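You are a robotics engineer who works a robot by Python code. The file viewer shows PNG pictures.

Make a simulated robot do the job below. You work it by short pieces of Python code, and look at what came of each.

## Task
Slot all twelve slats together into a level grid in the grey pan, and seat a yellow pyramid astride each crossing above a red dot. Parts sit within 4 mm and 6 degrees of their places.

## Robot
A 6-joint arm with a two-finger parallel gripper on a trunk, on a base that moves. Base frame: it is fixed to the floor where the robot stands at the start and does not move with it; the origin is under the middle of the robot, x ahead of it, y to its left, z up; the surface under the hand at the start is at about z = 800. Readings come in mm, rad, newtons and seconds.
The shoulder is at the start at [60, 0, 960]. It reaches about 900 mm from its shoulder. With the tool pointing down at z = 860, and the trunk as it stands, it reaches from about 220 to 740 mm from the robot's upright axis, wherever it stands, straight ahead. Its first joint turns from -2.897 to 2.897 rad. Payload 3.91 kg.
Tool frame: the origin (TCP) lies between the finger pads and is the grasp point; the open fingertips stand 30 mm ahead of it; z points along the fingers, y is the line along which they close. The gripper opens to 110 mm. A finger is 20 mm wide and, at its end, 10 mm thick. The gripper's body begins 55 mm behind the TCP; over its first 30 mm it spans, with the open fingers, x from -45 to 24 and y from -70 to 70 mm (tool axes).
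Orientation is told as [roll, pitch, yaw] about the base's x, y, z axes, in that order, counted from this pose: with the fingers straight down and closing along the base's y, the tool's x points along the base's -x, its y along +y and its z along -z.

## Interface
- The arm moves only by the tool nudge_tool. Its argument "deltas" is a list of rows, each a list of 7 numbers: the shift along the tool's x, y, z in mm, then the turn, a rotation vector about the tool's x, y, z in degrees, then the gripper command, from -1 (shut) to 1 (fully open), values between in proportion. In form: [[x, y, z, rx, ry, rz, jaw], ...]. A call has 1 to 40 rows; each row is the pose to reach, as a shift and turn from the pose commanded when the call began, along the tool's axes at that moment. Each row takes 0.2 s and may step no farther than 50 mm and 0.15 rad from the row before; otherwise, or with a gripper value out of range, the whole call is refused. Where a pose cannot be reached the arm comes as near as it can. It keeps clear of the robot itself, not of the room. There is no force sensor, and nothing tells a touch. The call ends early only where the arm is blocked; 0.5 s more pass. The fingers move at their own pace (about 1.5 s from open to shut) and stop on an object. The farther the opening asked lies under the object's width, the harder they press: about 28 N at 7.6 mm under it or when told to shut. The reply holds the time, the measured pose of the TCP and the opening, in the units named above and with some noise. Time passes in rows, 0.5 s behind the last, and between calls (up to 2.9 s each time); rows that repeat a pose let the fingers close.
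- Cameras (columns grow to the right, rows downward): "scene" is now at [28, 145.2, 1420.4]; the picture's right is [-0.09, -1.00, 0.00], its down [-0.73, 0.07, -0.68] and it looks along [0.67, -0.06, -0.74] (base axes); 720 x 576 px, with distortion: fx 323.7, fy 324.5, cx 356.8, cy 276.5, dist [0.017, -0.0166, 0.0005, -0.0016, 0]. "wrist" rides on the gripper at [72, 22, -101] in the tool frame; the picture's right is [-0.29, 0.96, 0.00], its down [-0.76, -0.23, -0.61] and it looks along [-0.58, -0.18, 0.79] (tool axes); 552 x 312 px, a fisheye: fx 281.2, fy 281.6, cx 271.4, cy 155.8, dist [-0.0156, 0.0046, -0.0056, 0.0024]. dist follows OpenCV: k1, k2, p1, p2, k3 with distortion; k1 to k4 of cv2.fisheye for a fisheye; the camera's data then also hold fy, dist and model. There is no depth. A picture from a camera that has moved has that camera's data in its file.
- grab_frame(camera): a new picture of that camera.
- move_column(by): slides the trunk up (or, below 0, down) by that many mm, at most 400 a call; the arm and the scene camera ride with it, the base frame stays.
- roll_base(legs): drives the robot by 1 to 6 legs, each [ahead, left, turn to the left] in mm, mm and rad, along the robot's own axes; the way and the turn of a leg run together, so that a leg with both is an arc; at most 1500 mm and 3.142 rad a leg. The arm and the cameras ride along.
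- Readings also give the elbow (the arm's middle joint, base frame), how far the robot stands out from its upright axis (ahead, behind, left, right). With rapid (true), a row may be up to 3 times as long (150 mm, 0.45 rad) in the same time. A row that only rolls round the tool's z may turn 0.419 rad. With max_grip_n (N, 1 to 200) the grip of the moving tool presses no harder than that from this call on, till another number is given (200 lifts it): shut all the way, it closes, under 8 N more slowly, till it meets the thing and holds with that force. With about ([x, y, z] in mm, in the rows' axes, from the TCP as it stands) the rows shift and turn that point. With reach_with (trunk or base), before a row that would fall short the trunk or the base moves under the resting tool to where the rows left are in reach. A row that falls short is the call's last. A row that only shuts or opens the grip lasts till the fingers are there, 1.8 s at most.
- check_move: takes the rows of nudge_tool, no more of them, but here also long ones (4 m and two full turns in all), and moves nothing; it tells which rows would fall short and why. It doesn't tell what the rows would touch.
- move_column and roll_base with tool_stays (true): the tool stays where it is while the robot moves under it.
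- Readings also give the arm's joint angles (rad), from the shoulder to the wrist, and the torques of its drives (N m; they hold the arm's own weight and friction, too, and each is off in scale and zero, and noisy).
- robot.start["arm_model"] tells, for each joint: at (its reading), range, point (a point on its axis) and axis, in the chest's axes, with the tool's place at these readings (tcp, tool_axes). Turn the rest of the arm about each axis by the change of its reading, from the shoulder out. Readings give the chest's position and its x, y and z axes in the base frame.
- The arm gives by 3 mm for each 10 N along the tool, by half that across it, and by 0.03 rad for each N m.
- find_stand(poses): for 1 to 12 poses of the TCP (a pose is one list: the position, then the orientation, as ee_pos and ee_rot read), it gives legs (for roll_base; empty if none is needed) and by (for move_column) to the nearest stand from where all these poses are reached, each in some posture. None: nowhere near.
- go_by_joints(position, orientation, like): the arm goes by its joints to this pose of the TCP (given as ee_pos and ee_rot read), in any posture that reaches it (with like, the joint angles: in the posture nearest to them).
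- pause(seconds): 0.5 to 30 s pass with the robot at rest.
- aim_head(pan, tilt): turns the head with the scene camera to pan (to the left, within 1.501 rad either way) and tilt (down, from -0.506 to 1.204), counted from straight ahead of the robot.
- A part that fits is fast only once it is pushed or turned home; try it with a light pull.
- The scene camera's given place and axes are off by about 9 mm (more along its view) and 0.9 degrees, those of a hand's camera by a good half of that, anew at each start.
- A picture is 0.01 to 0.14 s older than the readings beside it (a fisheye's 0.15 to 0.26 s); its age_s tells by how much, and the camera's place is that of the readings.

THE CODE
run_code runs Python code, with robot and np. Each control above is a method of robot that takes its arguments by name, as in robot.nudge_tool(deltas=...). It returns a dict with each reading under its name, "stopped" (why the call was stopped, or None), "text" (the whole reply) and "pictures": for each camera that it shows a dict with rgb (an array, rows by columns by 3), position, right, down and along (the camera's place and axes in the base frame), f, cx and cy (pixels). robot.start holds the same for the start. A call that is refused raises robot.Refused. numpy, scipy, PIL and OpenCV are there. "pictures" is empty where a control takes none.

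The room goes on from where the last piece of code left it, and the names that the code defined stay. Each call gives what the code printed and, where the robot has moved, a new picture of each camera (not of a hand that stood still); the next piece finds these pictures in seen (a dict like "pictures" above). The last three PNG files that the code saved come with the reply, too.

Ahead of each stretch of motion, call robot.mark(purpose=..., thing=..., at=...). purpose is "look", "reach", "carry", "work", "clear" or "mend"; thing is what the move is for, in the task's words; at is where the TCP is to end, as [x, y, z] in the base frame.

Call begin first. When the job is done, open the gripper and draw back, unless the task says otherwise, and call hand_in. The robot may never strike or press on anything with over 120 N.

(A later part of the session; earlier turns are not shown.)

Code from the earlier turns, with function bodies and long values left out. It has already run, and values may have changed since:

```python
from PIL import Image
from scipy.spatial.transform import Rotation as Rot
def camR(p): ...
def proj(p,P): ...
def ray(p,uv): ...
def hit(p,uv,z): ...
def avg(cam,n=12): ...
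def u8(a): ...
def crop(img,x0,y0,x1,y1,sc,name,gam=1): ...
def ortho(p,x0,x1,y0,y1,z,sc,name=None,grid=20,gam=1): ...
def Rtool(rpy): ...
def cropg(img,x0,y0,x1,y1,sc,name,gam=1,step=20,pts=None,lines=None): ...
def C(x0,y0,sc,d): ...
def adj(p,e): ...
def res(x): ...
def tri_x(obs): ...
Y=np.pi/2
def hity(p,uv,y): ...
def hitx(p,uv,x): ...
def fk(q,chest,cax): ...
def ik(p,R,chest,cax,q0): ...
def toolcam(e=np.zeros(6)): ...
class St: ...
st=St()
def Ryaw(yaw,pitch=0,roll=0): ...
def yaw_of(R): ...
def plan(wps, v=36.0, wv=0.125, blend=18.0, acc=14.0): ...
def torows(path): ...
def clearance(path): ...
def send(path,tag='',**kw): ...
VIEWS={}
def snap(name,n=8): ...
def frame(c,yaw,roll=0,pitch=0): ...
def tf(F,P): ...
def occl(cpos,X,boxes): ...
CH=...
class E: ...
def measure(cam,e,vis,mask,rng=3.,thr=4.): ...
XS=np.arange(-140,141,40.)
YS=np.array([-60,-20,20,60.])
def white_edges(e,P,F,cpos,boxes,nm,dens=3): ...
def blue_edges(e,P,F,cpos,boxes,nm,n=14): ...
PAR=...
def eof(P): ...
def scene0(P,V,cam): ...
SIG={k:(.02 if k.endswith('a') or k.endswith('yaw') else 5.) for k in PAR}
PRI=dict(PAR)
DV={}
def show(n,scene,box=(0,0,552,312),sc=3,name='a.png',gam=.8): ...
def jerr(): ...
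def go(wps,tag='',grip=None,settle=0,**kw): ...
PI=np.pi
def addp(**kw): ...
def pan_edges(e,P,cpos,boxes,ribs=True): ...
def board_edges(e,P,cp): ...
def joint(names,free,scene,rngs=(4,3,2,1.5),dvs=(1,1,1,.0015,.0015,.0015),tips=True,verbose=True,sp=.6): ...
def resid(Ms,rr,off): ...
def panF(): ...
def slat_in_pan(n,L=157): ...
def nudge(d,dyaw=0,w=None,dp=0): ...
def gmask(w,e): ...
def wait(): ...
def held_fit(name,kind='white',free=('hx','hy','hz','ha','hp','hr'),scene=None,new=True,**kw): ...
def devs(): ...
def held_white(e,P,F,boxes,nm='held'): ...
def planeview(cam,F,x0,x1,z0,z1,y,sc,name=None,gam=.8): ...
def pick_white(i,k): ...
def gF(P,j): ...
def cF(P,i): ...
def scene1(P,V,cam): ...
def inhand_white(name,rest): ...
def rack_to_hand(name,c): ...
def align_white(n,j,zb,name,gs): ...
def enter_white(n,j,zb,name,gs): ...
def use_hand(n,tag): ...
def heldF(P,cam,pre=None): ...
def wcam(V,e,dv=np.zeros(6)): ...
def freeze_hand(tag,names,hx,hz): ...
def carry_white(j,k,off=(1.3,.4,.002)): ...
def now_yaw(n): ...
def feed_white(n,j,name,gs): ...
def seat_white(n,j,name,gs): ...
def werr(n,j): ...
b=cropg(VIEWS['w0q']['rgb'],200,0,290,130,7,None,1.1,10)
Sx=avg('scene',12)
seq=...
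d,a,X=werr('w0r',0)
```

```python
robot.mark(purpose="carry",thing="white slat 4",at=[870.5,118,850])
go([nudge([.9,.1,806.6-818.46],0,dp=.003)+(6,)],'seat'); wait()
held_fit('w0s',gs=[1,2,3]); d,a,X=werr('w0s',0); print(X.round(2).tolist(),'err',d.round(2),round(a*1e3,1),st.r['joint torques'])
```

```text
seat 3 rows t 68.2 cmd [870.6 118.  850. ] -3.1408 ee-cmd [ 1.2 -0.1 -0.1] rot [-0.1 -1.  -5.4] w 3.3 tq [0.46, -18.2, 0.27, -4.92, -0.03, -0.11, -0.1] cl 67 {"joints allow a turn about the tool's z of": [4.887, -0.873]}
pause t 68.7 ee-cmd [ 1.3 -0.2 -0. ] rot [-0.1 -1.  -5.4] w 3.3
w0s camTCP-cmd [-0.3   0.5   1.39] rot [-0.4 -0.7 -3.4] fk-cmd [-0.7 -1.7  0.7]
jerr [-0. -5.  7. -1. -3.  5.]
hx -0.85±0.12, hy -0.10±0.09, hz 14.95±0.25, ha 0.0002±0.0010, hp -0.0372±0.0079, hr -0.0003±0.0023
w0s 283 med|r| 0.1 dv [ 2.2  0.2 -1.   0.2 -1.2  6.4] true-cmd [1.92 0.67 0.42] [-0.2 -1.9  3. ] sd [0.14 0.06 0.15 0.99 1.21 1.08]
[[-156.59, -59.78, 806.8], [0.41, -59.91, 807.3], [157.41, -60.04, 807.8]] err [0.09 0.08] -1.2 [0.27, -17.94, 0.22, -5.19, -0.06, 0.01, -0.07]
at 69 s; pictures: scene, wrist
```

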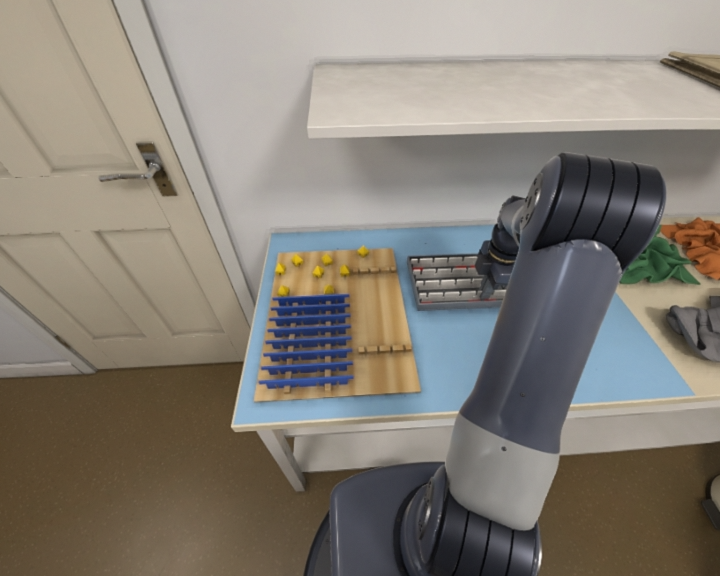

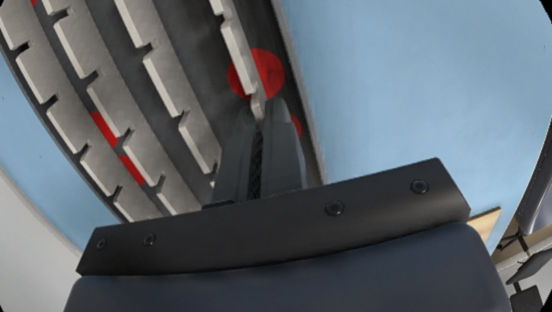

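```python
SIG.update(hz=.8,hx=2,hp=.003); PRI['hp']=0
robot.mark(purpose="clear",thing="white slat 4",at=[*st.p[:2].round(1),882])
send([nudge([0,0,0],w=11.)],'release')
def pick_blue(i,k,off=(-1.2,0,0)):
    x,y,yaw=PAR[f'b{i}x']-off[0],PAR[f'b{i}y']-off[1],PI+PAR[f'b{i}a']
    robot.mark(purpose="reach",thing=f"blue slat {k}",at=[x,y,849.5])
    up=nudge([0,0,882-st.p[2]])
    go([(up[0],Ryaw(yaw_of(st.R)),11,22),([x,y,884],Ryaw(yaw),17),([x,y,849.5],Ryaw(yaw),17,14)],f'to b{i}',blend=14,wv=.14,v=45,grip=0)
pick_blue(7,1)
V=snap('b7g',8); V.update(whites=[],blues=list(range(8)),w=4,nopan=True)
joint(['b7g'],[],scene1,rngs=(6,4,3,2),tips=False,dvs=(2,2,2,.003,.003,.008))
show('b7g',scene1)
```

```text
release 1 rows t 69.4 cmd [870.6 118.  850. ] -3.1408 ee-cmd [ 1.4  0.1 -0.3] rot [-2.1 -1.  -5.3] w 11.3 tq [-0.05, -17.5, 0.24, -5.43, 0.0, -0.01, -0.02] cl 71 {"joints allow a turn about the tool's z of": [4.887, -0.873]}
to b7 17 rows t 73.5 cmd [451.1 126.9 849.5] -3.1351 ee-cmd [2.8 0.  0.4] rot [ 2.  -4.  -2.9] w 3.2 tq [0.28, -18.4, 0.21, -5.16, 0.0, 0.06, -0.07] cl 48 {"joints allow a turn about the tool's z of": [4.014, -1.745]}
b7g camTCP-cmd [0.75 0.32 0.15] rot [ 1.5 -3.8 -3.2] fk-cmd [ 1.6 -1.9  0.7]
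b7g 128 med|r| 0.24 dv [ 1.5 -1.1 -0.2  0.9 -1.1  2.9] true-cmd [ 2.29 -0.75 -0.09] [ 2.4 -5.  -0.3] sd [0.6  0.07 0.11 0.71 1.78 1.55]
at 74 s; pictures: scene, wrist, a.png
```

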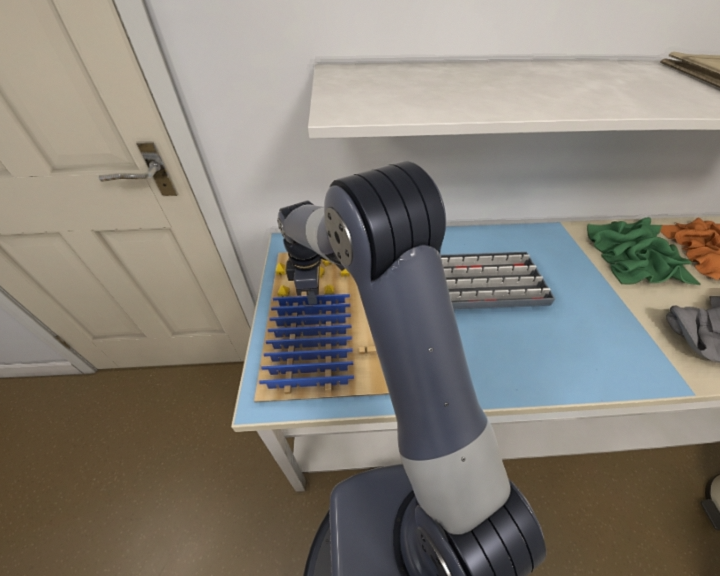

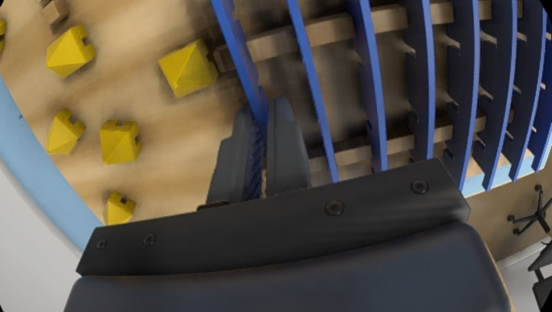

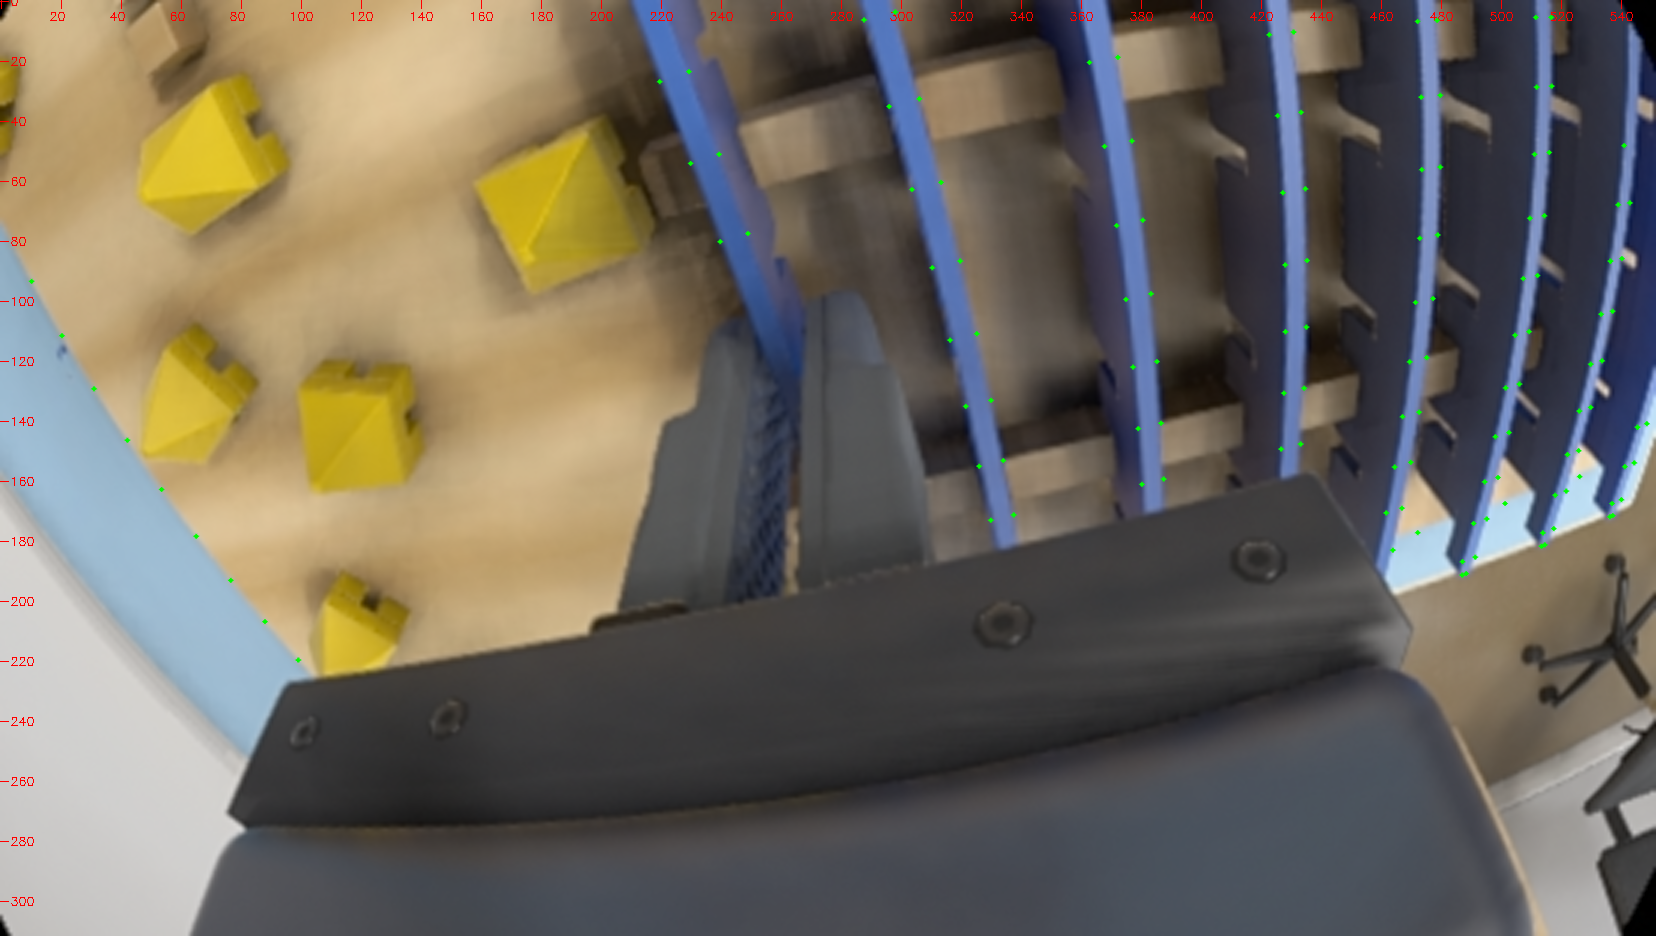

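```python
rack_to_hand('b7g',[PAR['b7x'],PAR['b7y'],PAR['bz']]); PAR['hz']=PRI['hz']=PAR['hz']-.3
GX=.35
def carry_blue(i,k,off=(0,0,0),zb=838):
    t=tf(panF(),[XS[i]*PAR['pitch']/40+GX,0,0]); x,y=t[0]-off[0],t[1]+PAR['hx']-off[1]; R=Ryaw(Y+PAR['pyaw']-off[2]); zh=zb+29.5+PAR['hz']
    robot.mark(purpose="carry",thing=f"blue slat {k}",at=[t[0],t[1]+PAR['hx'],850])
    go([nudge([0,0,16])+(14,),nudge([0,0,45]),([x,y,894],R,0),([x,y,zh],R,0,9)],'carry',blend=12,wv=.14,v=45); wait()
carry_blue(7,1)
V=snap('b7p',12); V.update(whites=[],blues=[],gs=[0,1,2,3],noboard=True)
resid(*joint(['b7p'],[],scene1,rngs=(6,4,3,2),tips=False,dvs=(2,2,2,.002,.002,.008)))
show('b7p',scene1); cropg(V['rgb'],195,0,300,130,8,'b.png',.7,10)
```

```text
in hand [-3.56 -0.73 15.91]
carry 19 rows t 77.8 cmd [1010.5  175.7  883.1] 1.5756 ee-cmd [ 1.1 -0.  -1.2] rot [-4.  -0.   1.4] w 2.8 tq [0.71, -21.93, 0.13, -6.66, 0.08, 0.12, -0.11] cl 30 {"joints allow a turn about the tool's z of": [3.491, -2.269]}
pause t 78.3 ee-cmd [ 1.3  0.1 -1.3] rot [-4.  -0.   1.4] w 2.8
b7p camTCP-cmd [0.86 1.76 0.28] rot [-1.5 -0.   2.2] fk-cmd [-1.2 -0.6  0.5]
b7p 317 med|r| 0.13 dv [-1.4  0.2 -0.2  1.4  0.6  5.3] true-cmd [-0.59  1.97  0.04] [-0.2  0.6  7.4] sd [0.11 0.1  0.18 1.24 1.08 0.68]
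{'dot': (47, -0.18, 0.32), 'g0': (5, -0.0, 0.1), 'g0e': (2, 0.05, 0.49), 'g1': (53, -0.02, 0.11), 'g1e': (7, 0.23, 0.55), 'g2': (56, 0.05, 0.14), 'g2e': (5, -0.16, 0.17), 'g3': (57, 0.1, 0.08), 'g3e': (6, 0.25, 0.46), 'panin': (34, 0.22, 0.18), 'panout': (36, -0.01, 0.12), 'rib': (7, 0.36, 1.04), 'ribe': (2, -1.3, 0.13)}
at 78 s; pictures: scene, wrist, a.png, b.png
```

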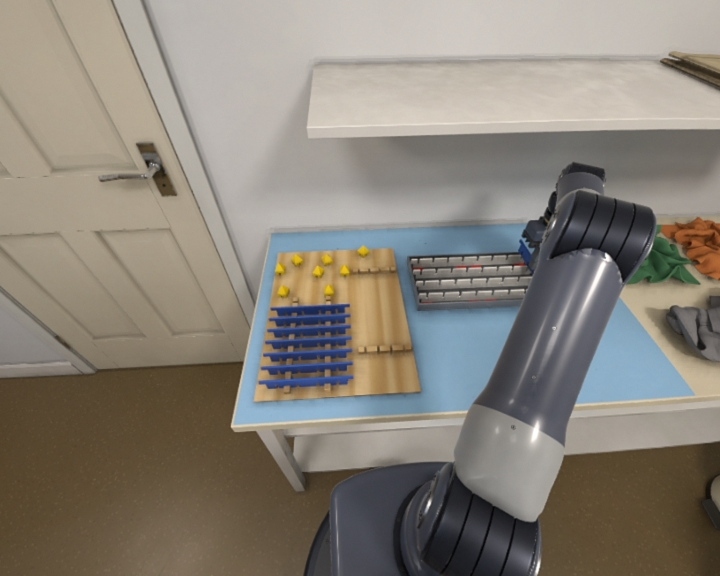

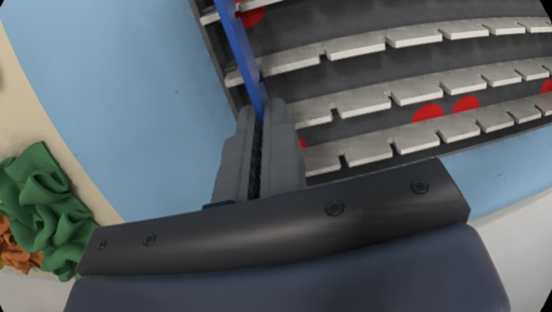

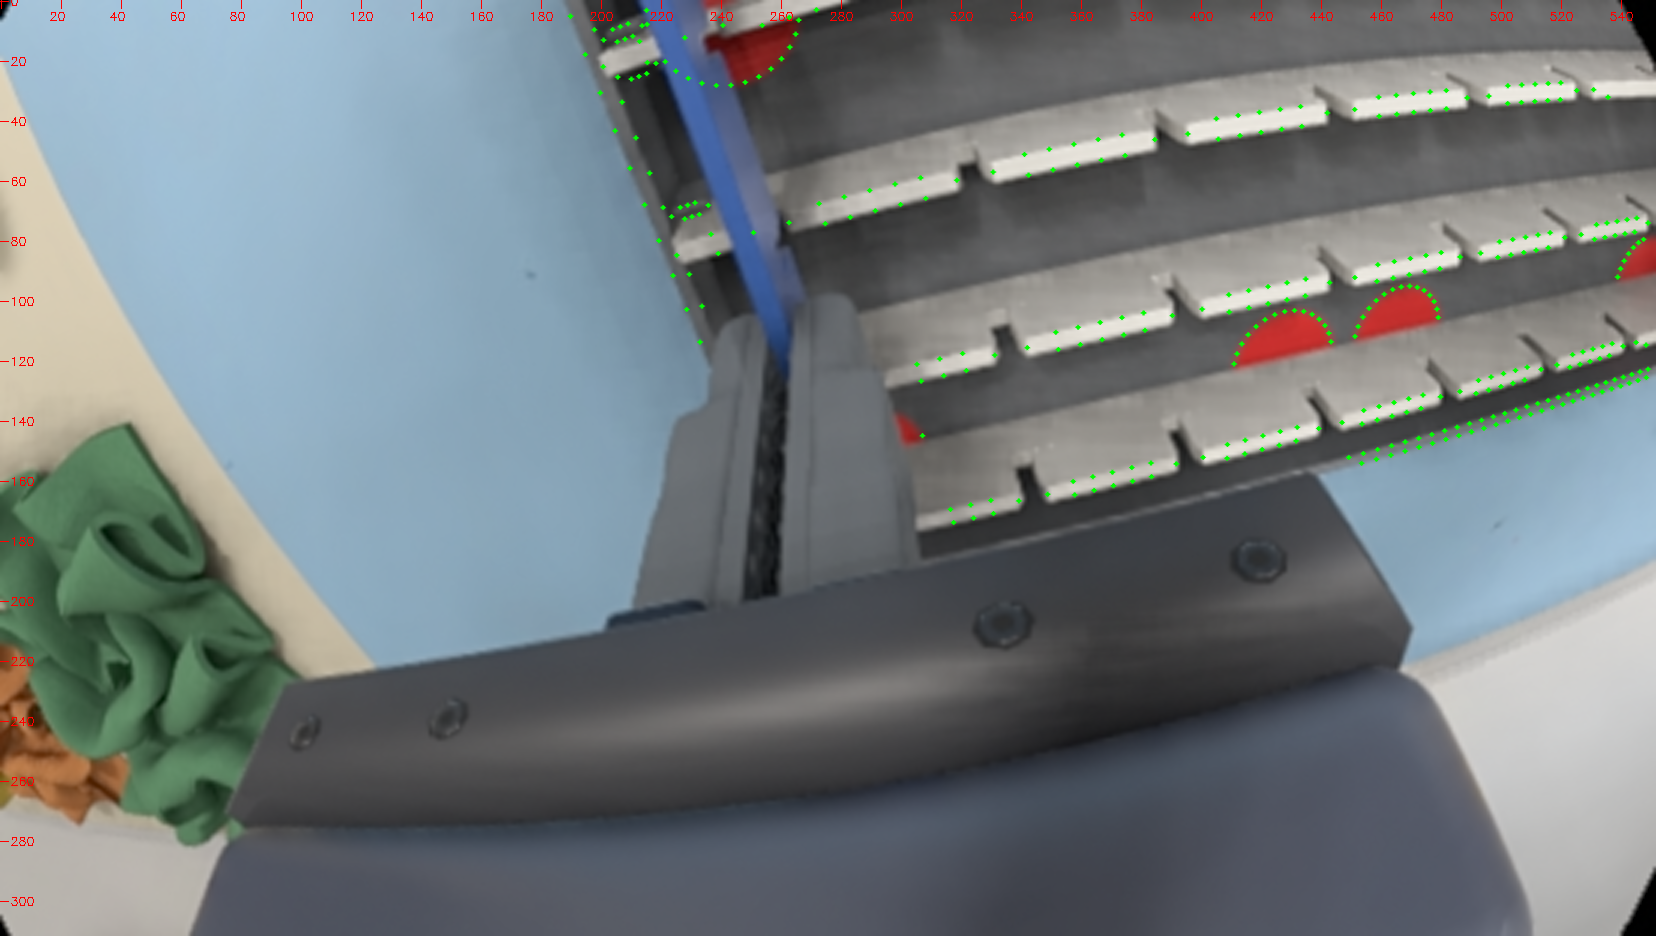

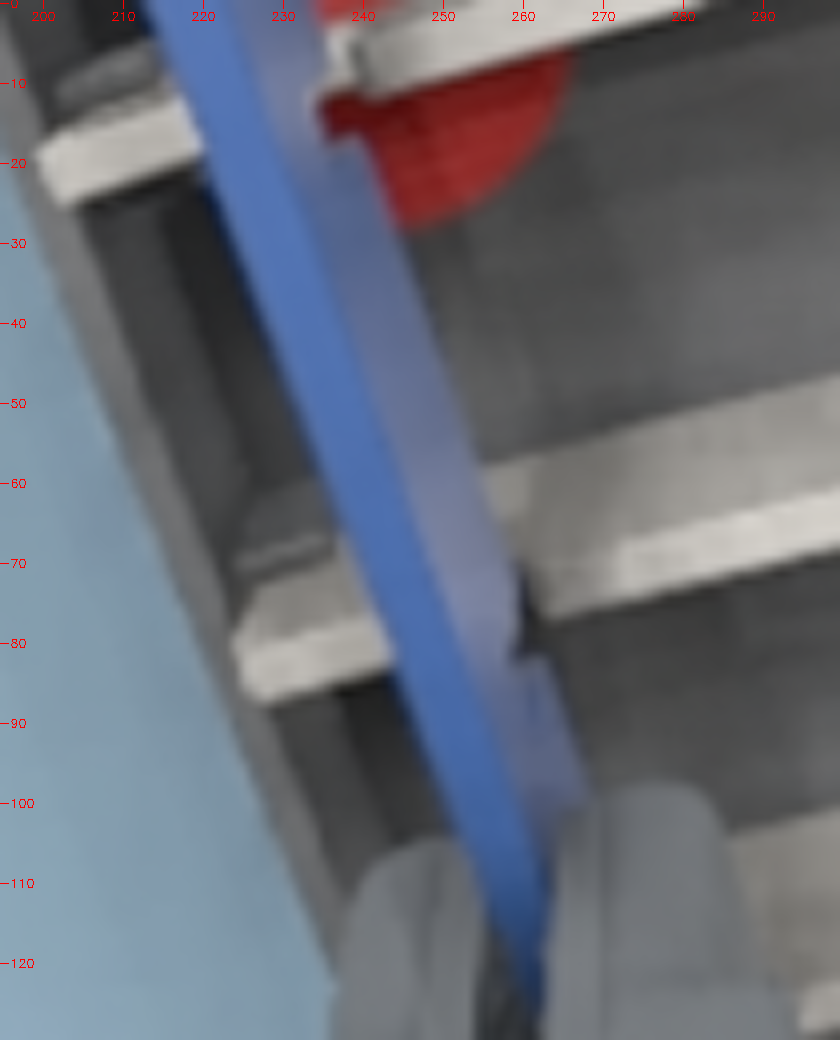

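```python
addp(Hb=(29.3,1.))
CH['blue2']=[-.9,-.3,1.2]
def held_blue(e,P,F,boxes,nm='held'):
    h=P['bt']/2; k=P['pitch']/40; g=P['wg']/2; H=P['Hb']
    e.seg(F,[8,h,0],[75,h,0],[0,-1,0],'blue',nm+'t',30,.02)
    e.seg(F,[20*k+g+1,-h,-H],[60*k-g-1,-h,-H],[0,1,0],'blue2',nm+'b',16,.05)
    for x in (20*k-g,60*k-g): e.seg(F,[x,-h+.4,-H],[x,-h+1.5,-H],[-1,0,0],'blue2',nm+'e',4,.0)
    boxes.append((F,[-91,-h,-7],[91,h,0]))
    xs=np.r_[-79.5,np.repeat(YS*k,2)+np.tile([-2.8,2.8],4),79.5].reshape(-1,2)
    for u,v in xs: boxes.append((F,[u+.9,-h,-H+.3],[v-.9,h,0]))
    boxes.append((F,[-79,-h,-14],[79,h,0]))
def white_edges(e,P,F,cpos,boxes,nm,dens=3):
    h=P['wt']/2; k=P['pitch']/40; xs=XS*k; g=P['wg']/2; L=P['wL']/2
    a=np.r_[-L,xs+g]; b=np.r_[xs-g,L]; c=(cpos-F[0])@F[1]; n=1 if dens<4 else 3
    for u,v in zip(a,b):
        for s_ in(-1,1): e.seg(F,[u,s_*h,0],[v,s_*h,0],[0,-s_,0],'lum',nm,dens if v-u>20 else 2,.2)
        e.seg(F,[u,-h,0],[u,h,0],[1,0,0],'lum',nm+('e' if c[0]>u else 'x'),n,.3); e.seg(F,[v,-h,0],[v,h,0],[-1,0,0],'lum',nm+('e' if c[0]<v else 'x'),n,.3)
    boxes.append((F,[-L,-h,-P['H']],[L,h,0]))
    if dens>=4: boxes.append((F,[-L,-h,-31],[L,h,-14]))
def blue_in_pan(n):
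    cam=wcam(VIEWS[n],eof(PAR),DV[n]); F=heldF(PAR,cam); Fp=panF()
    X=tf(F,[[60,0,-PAR['Hb']],[0,0,-PAR['Hb']],[-60,0,-PAR['Hb']]]); return (X-Fp[0])@Fp[1]
VIEWS['b7p']['held']='blue'
GP=[f'g{j}{c}' for j in range(4) for c in 'xya']
resid(*joint(['b7p'],['hx','hy','hz','ha','hp','hr','gz','wL']+GP,scene1,rngs=(3,2,1.5),tips=False,dvs=(2,2,2,.002,.002,.008)))
print(blue_in_pan('b7p')); show('b7p',scene1,(190,0,340,130),8)
```

```text
hx -2.30±0.19, hy 0.16±0.11, hz 17.18±0.50, ha -0.0004±0.0010, hp 0.0010±0.0030, hr 0.0034±0.0025, gz 834.49±0.24, wL 318.93±0.45, g0x -0.21±0.21, g0y 0.00±0.33, g0a -0.0002±0.0024, g1x -0.20±0.19, g1y 0.35±0.16, g1a -0.0014±0.0012, g2x -0.12±0.21, g2y -0.02±0.17, g2a -0.0032±0.0013, g3x 0.17±0.23, g3y 0.74±0.21, g3a -0.0006±0.0015
b7p 402 med|r| 0.11 dv [-1.5  0.2 -0.2  0.4  0.5  4.7] true-cmd [-0.62  1.96  0.12] [-1.1  0.5  6.9] sd [0.16 0.2  0.29 1.81 1.37 1.02]
{'dot': (45, -0.17, 0.22), 'g0': (5, 0.06, 0.41), 'g0e': (6, -0.06, 0.14), 'g1': (53, -0.03, 0.08), 'g1e': (21, -0.05, 0.53), 'g2': (56, 0.03, 0.09), 'g2e': (16, -0.04, 0.21), 'g3': (57, 0.11, 0.09), 'g3e': (18, -0.04, 0.31), 'heldb': (16, -0.35, 0.12), 'helde': (8, 0.02, 0.19), 'heldt': (23, -0.55, 0.33), 'panin': (34, 0.22, 0.18), 'panout': (36, -0.02, 0.11), 'rib': (6, 0.58, 0.41), 'ribe': (2, -1.31, 0.16)}
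[[139.619 -59.327 836.753]
 [139.225   0.677 836.743]
 [138.831  60.68  836.733]]
at 78 s; pictures: a.png
```

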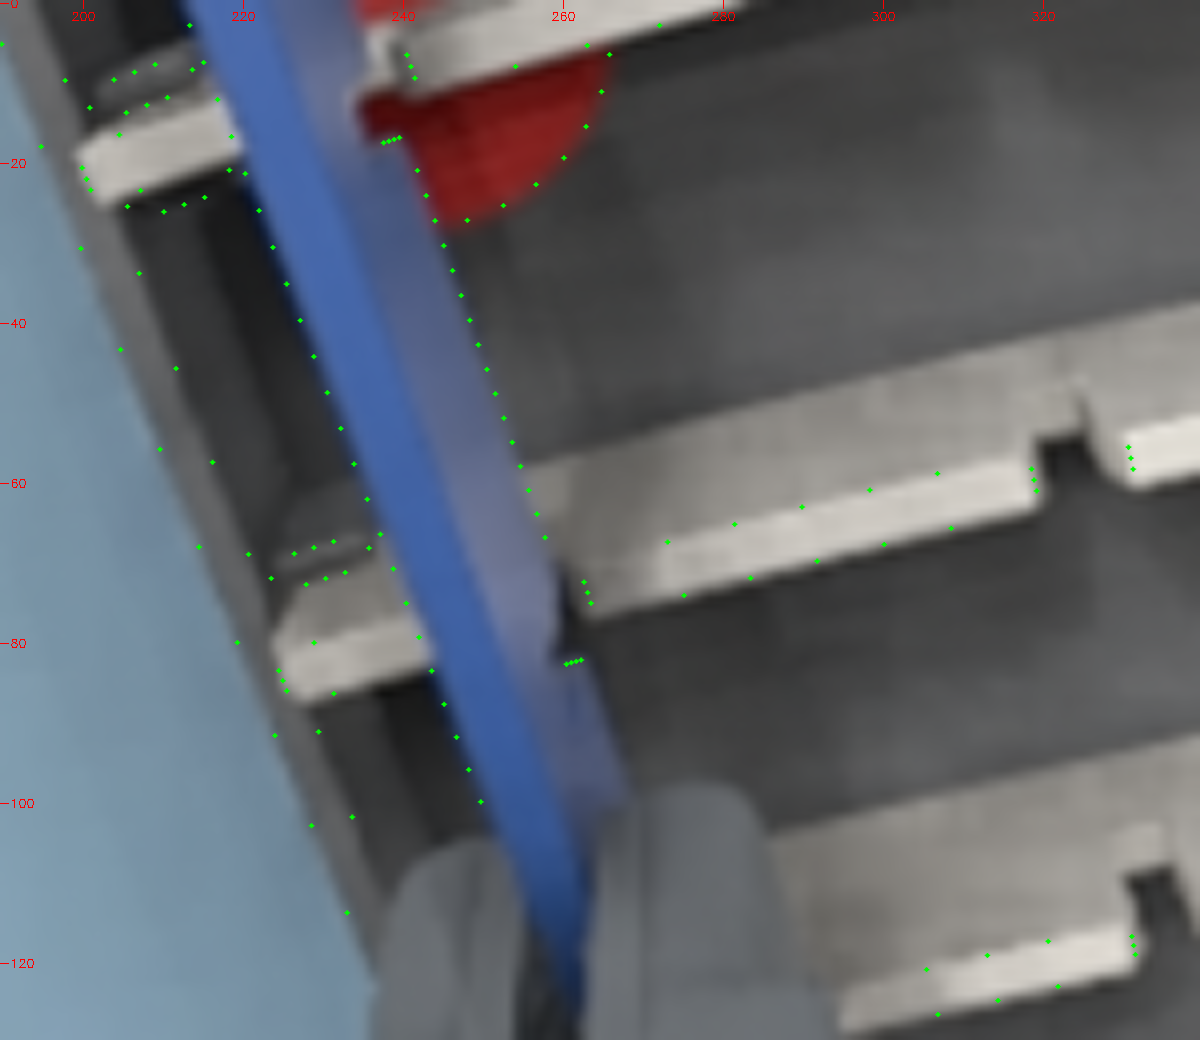

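```python
def held_blue(e,P,F,boxes,nm='held'):
    h=2.02; k=P['pitch']/40; g=P['wg']/2; H=P['Hb']
    e.seg(F,[8,h,0],[75,h,0],[0,-1,0],'blue',nm+'t',30,.02)
    e.seg(F,[20*k+g+1,-h,-H],[60*k-g-1,-h,-H],[0,1,0],'blue2',nm+'b',16,.05)
    for x in (20*k-g,60*k-g+.4): e.seg(F,[x,-h+.4,-H],[x,-h+1.5,-H],[-1,0,0],'blue2',nm+'e',4,.0)
    boxes.append((F,[-91,-h,-7],[91,h,0]))
    xs=np.r_[-79.5,np.repeat(YS*k,2)+np.tile([-2.8,2.8],4),79.5].reshape(-1,2)
    for u,v in xs: boxes.append((F,[u+.9,-h,-H+.3],[v-.9,h,0]))
    boxes.append((F,[-79,-h,-14],[79,h,0]))
SIG['hz']=.5
CS=[]
def blue_fit(name,i,new=True,inhand=True,verbose=True):
    if new:
        V=snap(name,12); V.update(whites=[],blues=[],gs=[0,1,2,3],cs=list(CS),noboard=True,held='blue'); DV[name]=np.array([0,0,0,0,0,.003])
    joint([name],[],scene1,rngs=(5,3,2),tips=False,dvs=(2,2,2,.002,.002,.008),verbose=False)
    for k in GP: PRI[k]=PAR[k]; SIG[k]=.001 if k[-1]=='a' else .3
    o=joint([name],(['hx','hy','hz','ha','hp','hr'] if inhand else [])+GP,scene1,rngs=(2.5,2,1.5),tips=False,dvs=(2,2,2,.002,.002,.008),verbose=verbose)
    d,a,X=berr(name,i); print(X.round(2).tolist(),'err',d.round(2),round(a*1e3,1),'tq',st.r['joint torques']); return o
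def berr(n,i):
    X=blue_in_pan(n); k=PAR['pitch']/40
    gx=np.array([PAR[f'g{j}x'] for j in range(4)]); gy=np.array([PAR[f'g{j}y']+PAR[f'g{j}a']*XS[i] for j in range(4)])
    sl,c0=np.polyfit(YS,gx,1)
    return np.array([XS[i]*k+c0-X[1,0],np.clip(gy.mean(),-.3,.3)-X[1,1]]),-sl*.5+(X[2,0]-X[0,0])/120-now_yaw2(n),X
def now_yaw2(n):
    V=VIEWS[n]; ry=Rot.from_matrix(Rtool(V['r']['ee_rot'])@V['Rt'].T).as_rotvec()[2]/2
    j=(ry+.003)-DV[n][5]; return j if abs(j)>.006 else 0.
resid(*blue_fit('b7p',7,new=False))
d,a,X=berr('b7p',7); z0=X[1,2]
send([nudge([*d*.8,-1],a*.8),nudge([*d,-4],a),nudge([*d,-7.3],a),nudge([*d,828-z0],a)],'align'); wait()
resid(*blue_fit('b7q',7,inhand=False))
```

```text
hx -2.54±0.18, hy 0.26±0.09, hz 16.50±0.40, ha -0.0005±0.0010, hp 0.0011±0.0029, hr 0.0011±0.0023, g0x -0.22±0.15, g0y 0.02±0.19, g0a -0.0002±0.0009, g1x -0.21±0.14, g1y 0.40±0.12, g1a -0.0015±0.0008, g2x -0.12±0.16, g2y 0.03±0.11, g2a -0.0035±0.0008, g3x 0.17±0.17, g3y 0.79±0.11, g3a -0.0007±0.0008
b7p 400 med|r| 0.1 dv [-1.5  0.2 -0.1  0.1  0.5  4.6] true-cmd [-0.63  1.99  0.14] [-1.4  0.5  6.8] sd [0.13 0.18 0.22 1.57 1.19 0.83]
[[139.43, -59.07, 837.47], [139.05, 0.94, 837.45], [138.67, 60.94, 837.43]] err [ 0.46 -0.83] -7.9 tq [0.19, -22.62, 0.18, -6.35, 0.04, 0.01, -0.06]
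{'dot': (45, -0.18, 0.23), 'g0': (5, 0.07, 0.41), 'g0e': (6, -0.06, 0.14), 'g1': (53, -0.03, 0.08), 'g1e': (21, -0.03, 0.52), 'g2': (56, 0.03, 0.08), 'g2e': (15, -0.04, 0.19), 'g3': (57, 0.1, 0.09), 'g3e': (18, -0.04, 0.31), 'heldb': (16, -0.08, 0.09), 'helde': (8, 0.05, 0.47), 'heldt': (22, -0.19, 0.39), 'panin': (34, 0.2, 0.17), 'panout': (36, -0.04, 0.1), 'rib': (6, 0.55, 0.41), 'ribe': (2, -1.32, 0.16)}
align 4 rows t 79.3 cmd [1011.   174.9  873.7] 1.5677 ee-cmd [ 0.6 -0.6 -0.3] rot [-6.   1.   0.3] w 2.8 tq [0.27, -22.83, 0.24, -6.13, 0.07, -0.04, -0.07] cl 51 {"joints allow a turn about the tool's z of": [3.491, -2.443]}
pause t 79.9 ee-cmd [ 0.7 -0.4  0.1] rot [-4.   1.   0.3] w 2.8
b7q camTCP-cmd [-0.1   1.76  0.13] rot [-2.6  1.4 -0.3] fk-cmd [-0.  -1.8  1.4]
g0x -0.18±0.17, g0y 0.02±0.18, g0a -0.0003±0.0009, g1x -0.19±0.13, g1y 0.31±0.12, g1a -0.0021±0.0008, g2x 0.03±0.16, g2y 0.22±0.12, g2a -0.0030±0.0008, g3x 0.19±0.20, g3y 0.82±0.14, g3a -0.0008±0.0010
b7q 352 med|r| 0.1 dv [ 0.  -1.2  0.1 -0.7 -0.1  5.8] true-cmd [-0.08  0.58  0.25] [-3.2  1.3  5.5] sd [0.12 0.17 0.22 1.52 1.24 0.86]
[[139.86, -61.39, 828.23], [140.03, -1.39, 828.11], [140.21, 58.61, 827.98]] err [-0.47  1.51] 1.2 tq [0.25, -22.42, 0.16, -6.4, 0.05, 0.04, -0.06]
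{'dot': (42, -0.14, 0.23), 'g0': (9, -0.02, 0.53), 'g0e': (6, 0.12, 0.38), 'g1': (52, -0.02, 0.07), 'g1e': (21, -0.02, 0.46), 'g2': (52, 0.04, 0.07), 'g2e': (15, -0.04, 0.21), 'g3': (31, 0.11, 0.07), 'g3e': (12, 0.02, 0.1), 'heldb': (16, -0.02, 0.11), 'heldt': (22, -0.22, 0.27), 'panin': (33, 0.17, 0.14), 'panout': (33, -0.02, 0.07), 'rib': (6, 0.86, 0.43), 'ribe': (2, -1.15, 0.12)}
at 80 s; pictures: scene, wrist
```

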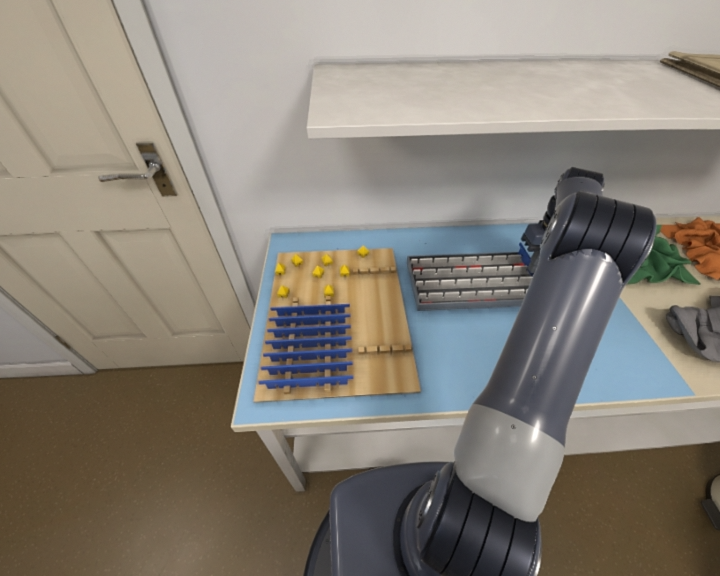

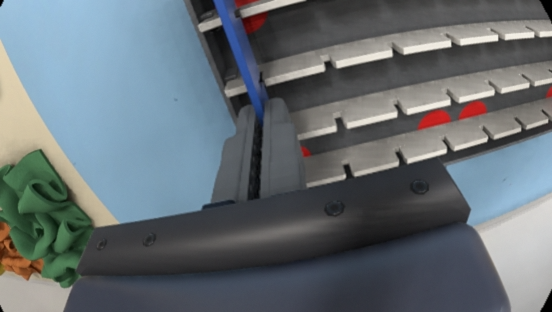

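```python
def feed_blue(n,i,name,gain=(.5,.6,.5),extra=(0,0),amp=.7):
    d,a,X=berr(n,i); z0=X[1,2]; d=d*gain[:2]+extra; a*=gain[2]; print('corr',d.round(2),round(a*1e3,1))
    seq=[(0,0,831),(0,.6,827),(0,0,824.5),(0,-.6,822),(1,0,820),(0,1,818.8),(-1,0,817.8),(0,-1,816.8),(0,0,815)]
    seq=[s_ for s_ in seq if s_[2]<z0]
    send([nudge([d[0]+amp*x,d[1]+amp*y,z-z0],a) for x,y,z in seq],'feed'); wait()
    return blue_fit(name,i,inhand=False,verbose=True)
resid(*feed_blue('b7q',7,'b7r'))
```

```text
corr [-0.23  0.91] 0.6
feed 8 rows t 81.8 cmd [1010.8  175.8  860.6] 1.5683 ee-cmd [ 1.8 -0.5 -1.3] rot [-5.   0.  -0.3] w 2.8 tq [0.79, -22.33, 0.16, -6.79, -0.02, 0.03, -0.01] cl 57 {"joints allow a turn about the tool's z of": [3.491, -2.443]}
pause t 82.3 ee-cmd [ 1.8 -0.5 -1.3] rot [-5.   1.  -0.3] w 2.8
b7r camTCP-cmd [ 1.79  0.62 -0.95] rot [-5.1  1.2  0.2] fk-cmd [ 0.9 -1.7  0.5]
g0x 0.01±0.16, g0y 0.06±0.18, g0a -0.0003±0.0009, g1x 0.09±0.13, g1y 0.50±0.13, g1a -0.0025±0.0008, g2x 0.16±0.15, g2y 0.51±0.12, g2a -0.0026±0.0008, g3x 0.23±0.21, g3y 0.89±0.15, g3a -0.0009±0.0010
b7r 321 med|r| 0.1 dv [-1.5 -0.4  0.8  0.4 -0.5  2.6] true-cmd [ 0.31  0.24 -0.15] [-4.7  0.6  2.8] sd [0.11 0.17 0.21 1.52 1.29 0.94]
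[[139.92, -60.9, 814.82], [140.22, -0.9, 814.59], [140.52, 59.1, 814.37]] err [-0.49  1.17] 4.1 tq [0.77, -22.9, 0.12, -6.58, -0.1, -0.11, -0.05]
{'dot': (32, -0.22, 0.32), 'g0': (11, -0.01, 0.13), 'g0e': (6, 0.47, 0.47), 'g1': (53, -0.02, 0.07), 'g1e': (18, -0.04, 0.53), 'g2': (46, 0.05, 0.06), 'g2e': (15, -0.05, 0.15), 'g3': (26, 0.13, 0.07), 'g3e': (9, 0.01, 0.1), 'heldb': (16, -0.01, 0.09), 'heldt': (22, -0.16, 0.42), 'panin': (31, 0.17, 0.14), 'panout': (30, -0.01, 0.1), 'rib': (4, 1.14, 0.35), 'ribe': (2, -0.86, 0.16)}
at 82 s; pictures: scene, wrist
```

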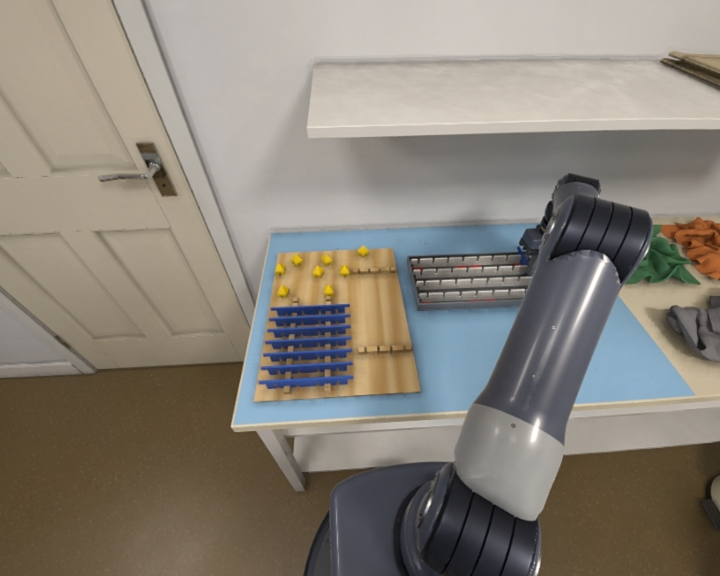

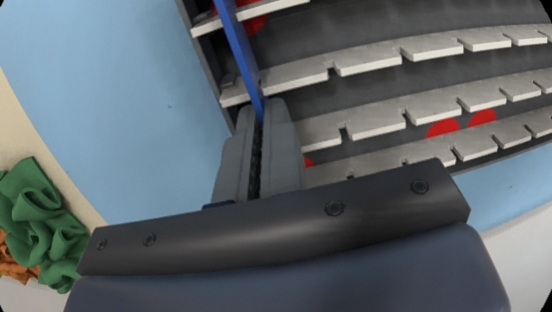

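```python
def seat_blue(n,i,name):
    d,a,X=berr(n,i)
    go([nudge([d[0]*.3,d[1]*.3,804.6-X[1,2]],a*.3)+(6,)],'seat'); wait()
    return blue_fit(name,i,inhand=False)
resid(*seat_blue('b7r',7,'b7s'))
cropg(VIEWS['b7s']['rgb'],170,0,330,140,7,'a.png',.8,10)
```

```text
seat 2 rows t 82.9 cmd [1010.6  176.2  850.6] 1.5695 ee-cmd [ 2.3 -1.9  4.4] rot [-2.   1.  -0.5] w 2.8 tq [0.61, -15.76, 0.2, -3.74, -0.18, -0.17, 0.02] cl 68 {"joints allow a turn about the tool's z of": [3.491, -2.443]}
pause t 83.4 ee-cmd [ 2.3 -1.9  4.4] rot [-2.  -1.  -0.5] w 2.8
b7s camTCP-cmd [0.85 0.98 3.14] rot [-1.3  0.1  0.2] fk-cmd [ 1.5 -1.4  4.6]
g0x 0.02±0.16, g0y 0.22±0.18, g0a -0.0001±0.0009, g1x 0.21±0.13, g1y 0.61±0.13, g1a -0.0025±0.0008, g2x 0.28±0.16, g2y 0.59±0.12, g2a -0.0023±0.0008, g3x 0.28±0.21, g3y 0.89±0.15, g3a -0.0010±0.0010
b7s 307 med|r| 0.1 dv [-0.3 -1.   1.1 -0.5 -0.6  1.3] true-cmd [0.52 0.01 4.28] [-1.9 -0.5  1.5] sd [0.11 0.16 0.2  1.49 1.29 0.93]
[[140.03, -60.65, 809.08], [140.34, -0.65, 809.03], [140.64, 59.35, 808.98]] err [-0.54  0.95] 4.1 tq [0.73, -16.59, 0.13, -3.83, -0.1, -0.16, -0.03]
{'dot': (28, -0.21, 0.26), 'g0': (12, -0.04, 0.15), 'g0e': (5, 0.06, 0.78), 'g1': (49, -0.03, 0.06), 'g1e': (17, -0.02, 0.52), 'g2': (46, 0.04, 0.07), 'g2e': (15, -0.1, 0.31), 'g3': (23, 0.13, 0.08), 'g3e': (9, 0.08, 0.19), 'heldb': (15, -0.08, 0.14), 'heldt': (22, -0.2, 0.27), 'panin': (29, 0.14, 0.12), 'panout': (30, -0.07, 0.08), 'rib': (5, 0.98, 0.29), 'ribe': (2, -0.72, 0.5)}
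at 83 s; pictures: scene, wrist, a.png
```

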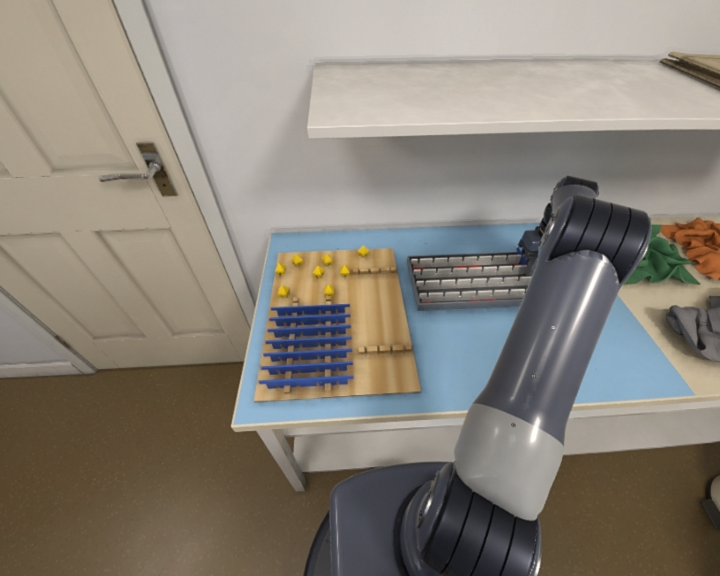

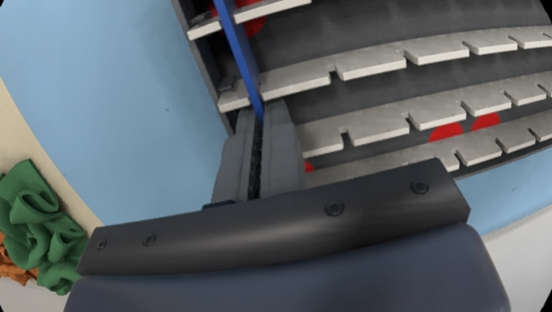

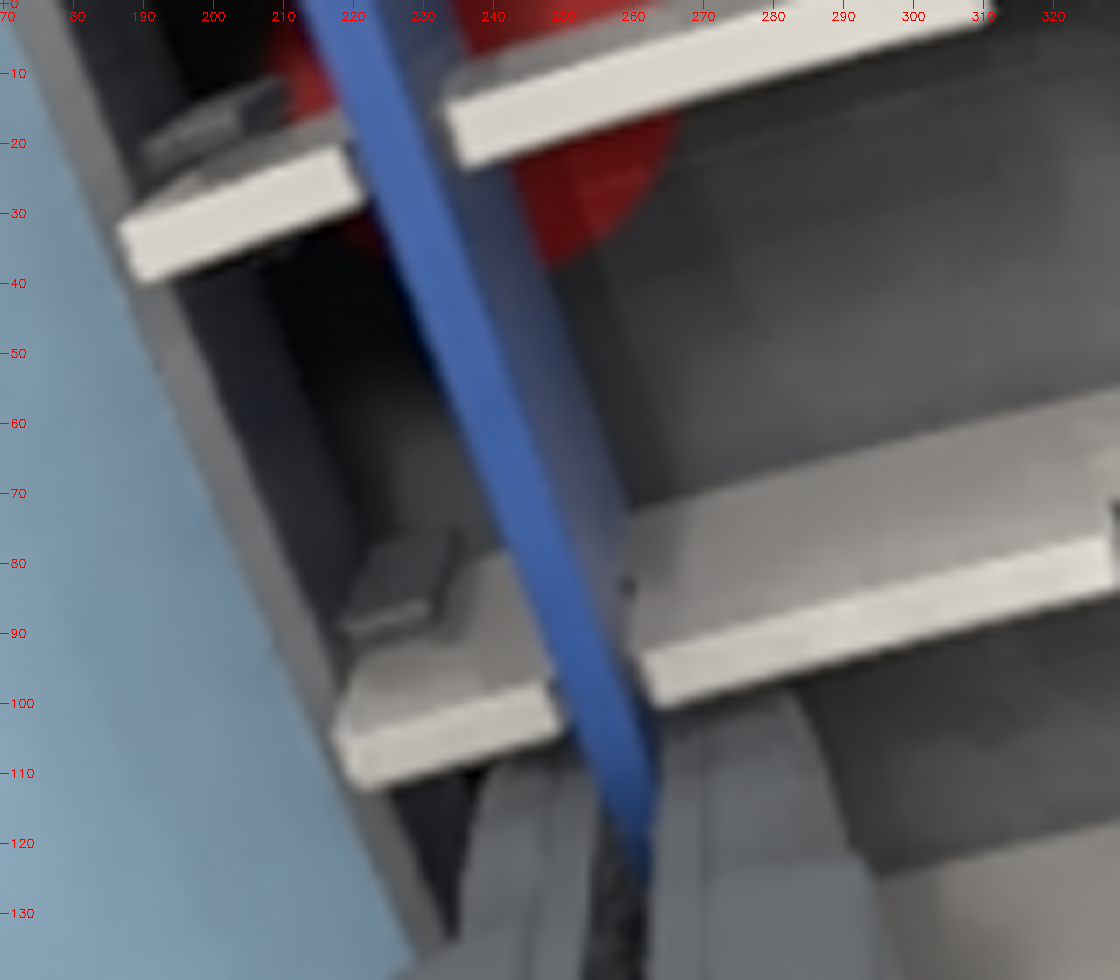

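```python
robot.mark(purpose="work",thing="press blue slat 1 home",at=[1010.6,176.2,850.5])
send([nudge([0,0,-2]),nudge([0,0,-3.7]),nudge([0,0,-5])],'press'); wait()
resid(*blue_fit('b7t',7,inhand=False))
cropg(VIEWS['b7t']['rgb'],170,0,330,140,7,'a.png',.8,10)
```

```text
press 3 rows t 84.2 cmd [1010.6  176.2  845.6] 1.5695 ee-cmd [ 2.3 -1.8  9.4] rot [-2.  -1.  -0.5] w 2.8 tq [1.01, -11.57, 0.18, -0.53, -0.21, -0.56, -0.02] cl 71 {"joints allow a turn about the tool's z of": [3.491, -2.443]}
pause t 84.7 ee-cmd [ 2.3 -1.8  9.4] rot [-2.  -1.  -0.5] w 2.8
b7t camTCP-cmd [0.79 1.09 8.09] rot [-1.2 -1.3  0.2] fk-cmd [ 1.9 -1.   9.3]
g0x 0.07±0.16, g0y 0.35±0.17, g0a 0.0001±0.0009, g1x 0.25±0.13, g1y 0.71±0.13, g1a -0.0023±0.0008, g2x 0.38±0.16, g2y 0.67±0.12, g2a -0.0020±0.0008, g3x 0.37±0.21, g3y 0.93±0.15, g3a -0.0011±0.0010
b7t 307 med|r| 0.1 dv [-0.3 -0.9  1.1 -0.5 -0.8  1.6] true-cmd [0.48 0.19 9.19] [-1.6 -2.1  1.8] sd [0.11 0.16 0.2  1.49 1.28 0.92]
[[140.09, -60.46, 808.98], [140.37, -0.46, 808.95], [140.66, 59.54, 808.91]] err [-0.5   0.76] 3.4 tq [0.93, -11.84, 0.21, -0.74, -0.01, -0.73, -0.08]
{'dot': (28, -0.1, 0.23), 'g0': (11, -0.08, 0.08), 'g0e': (6, 0.65, 0.75), 'g1': (48, -0.03, 0.05), 'g1e': (17, -0.02, 0.52), 'g2': (46, 0.04, 0.08), 'g2e': (15, -0.06, 0.36), 'g3': (23, 0.13, 0.08), 'g3e': (9, 0.03, 0.16), 'heldb': (15, -0.07, 0.13), 'heldt': (22, -0.18, 0.27), 'panin': (29, 0.14, 0.12), 'panout': (30, -0.07, 0.07), 'rib': (5, 0.74, 1.03), 'ribe': (3, -1.18, 0.53)}
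at 85 s; pictures: scene, wrist, a.png
```

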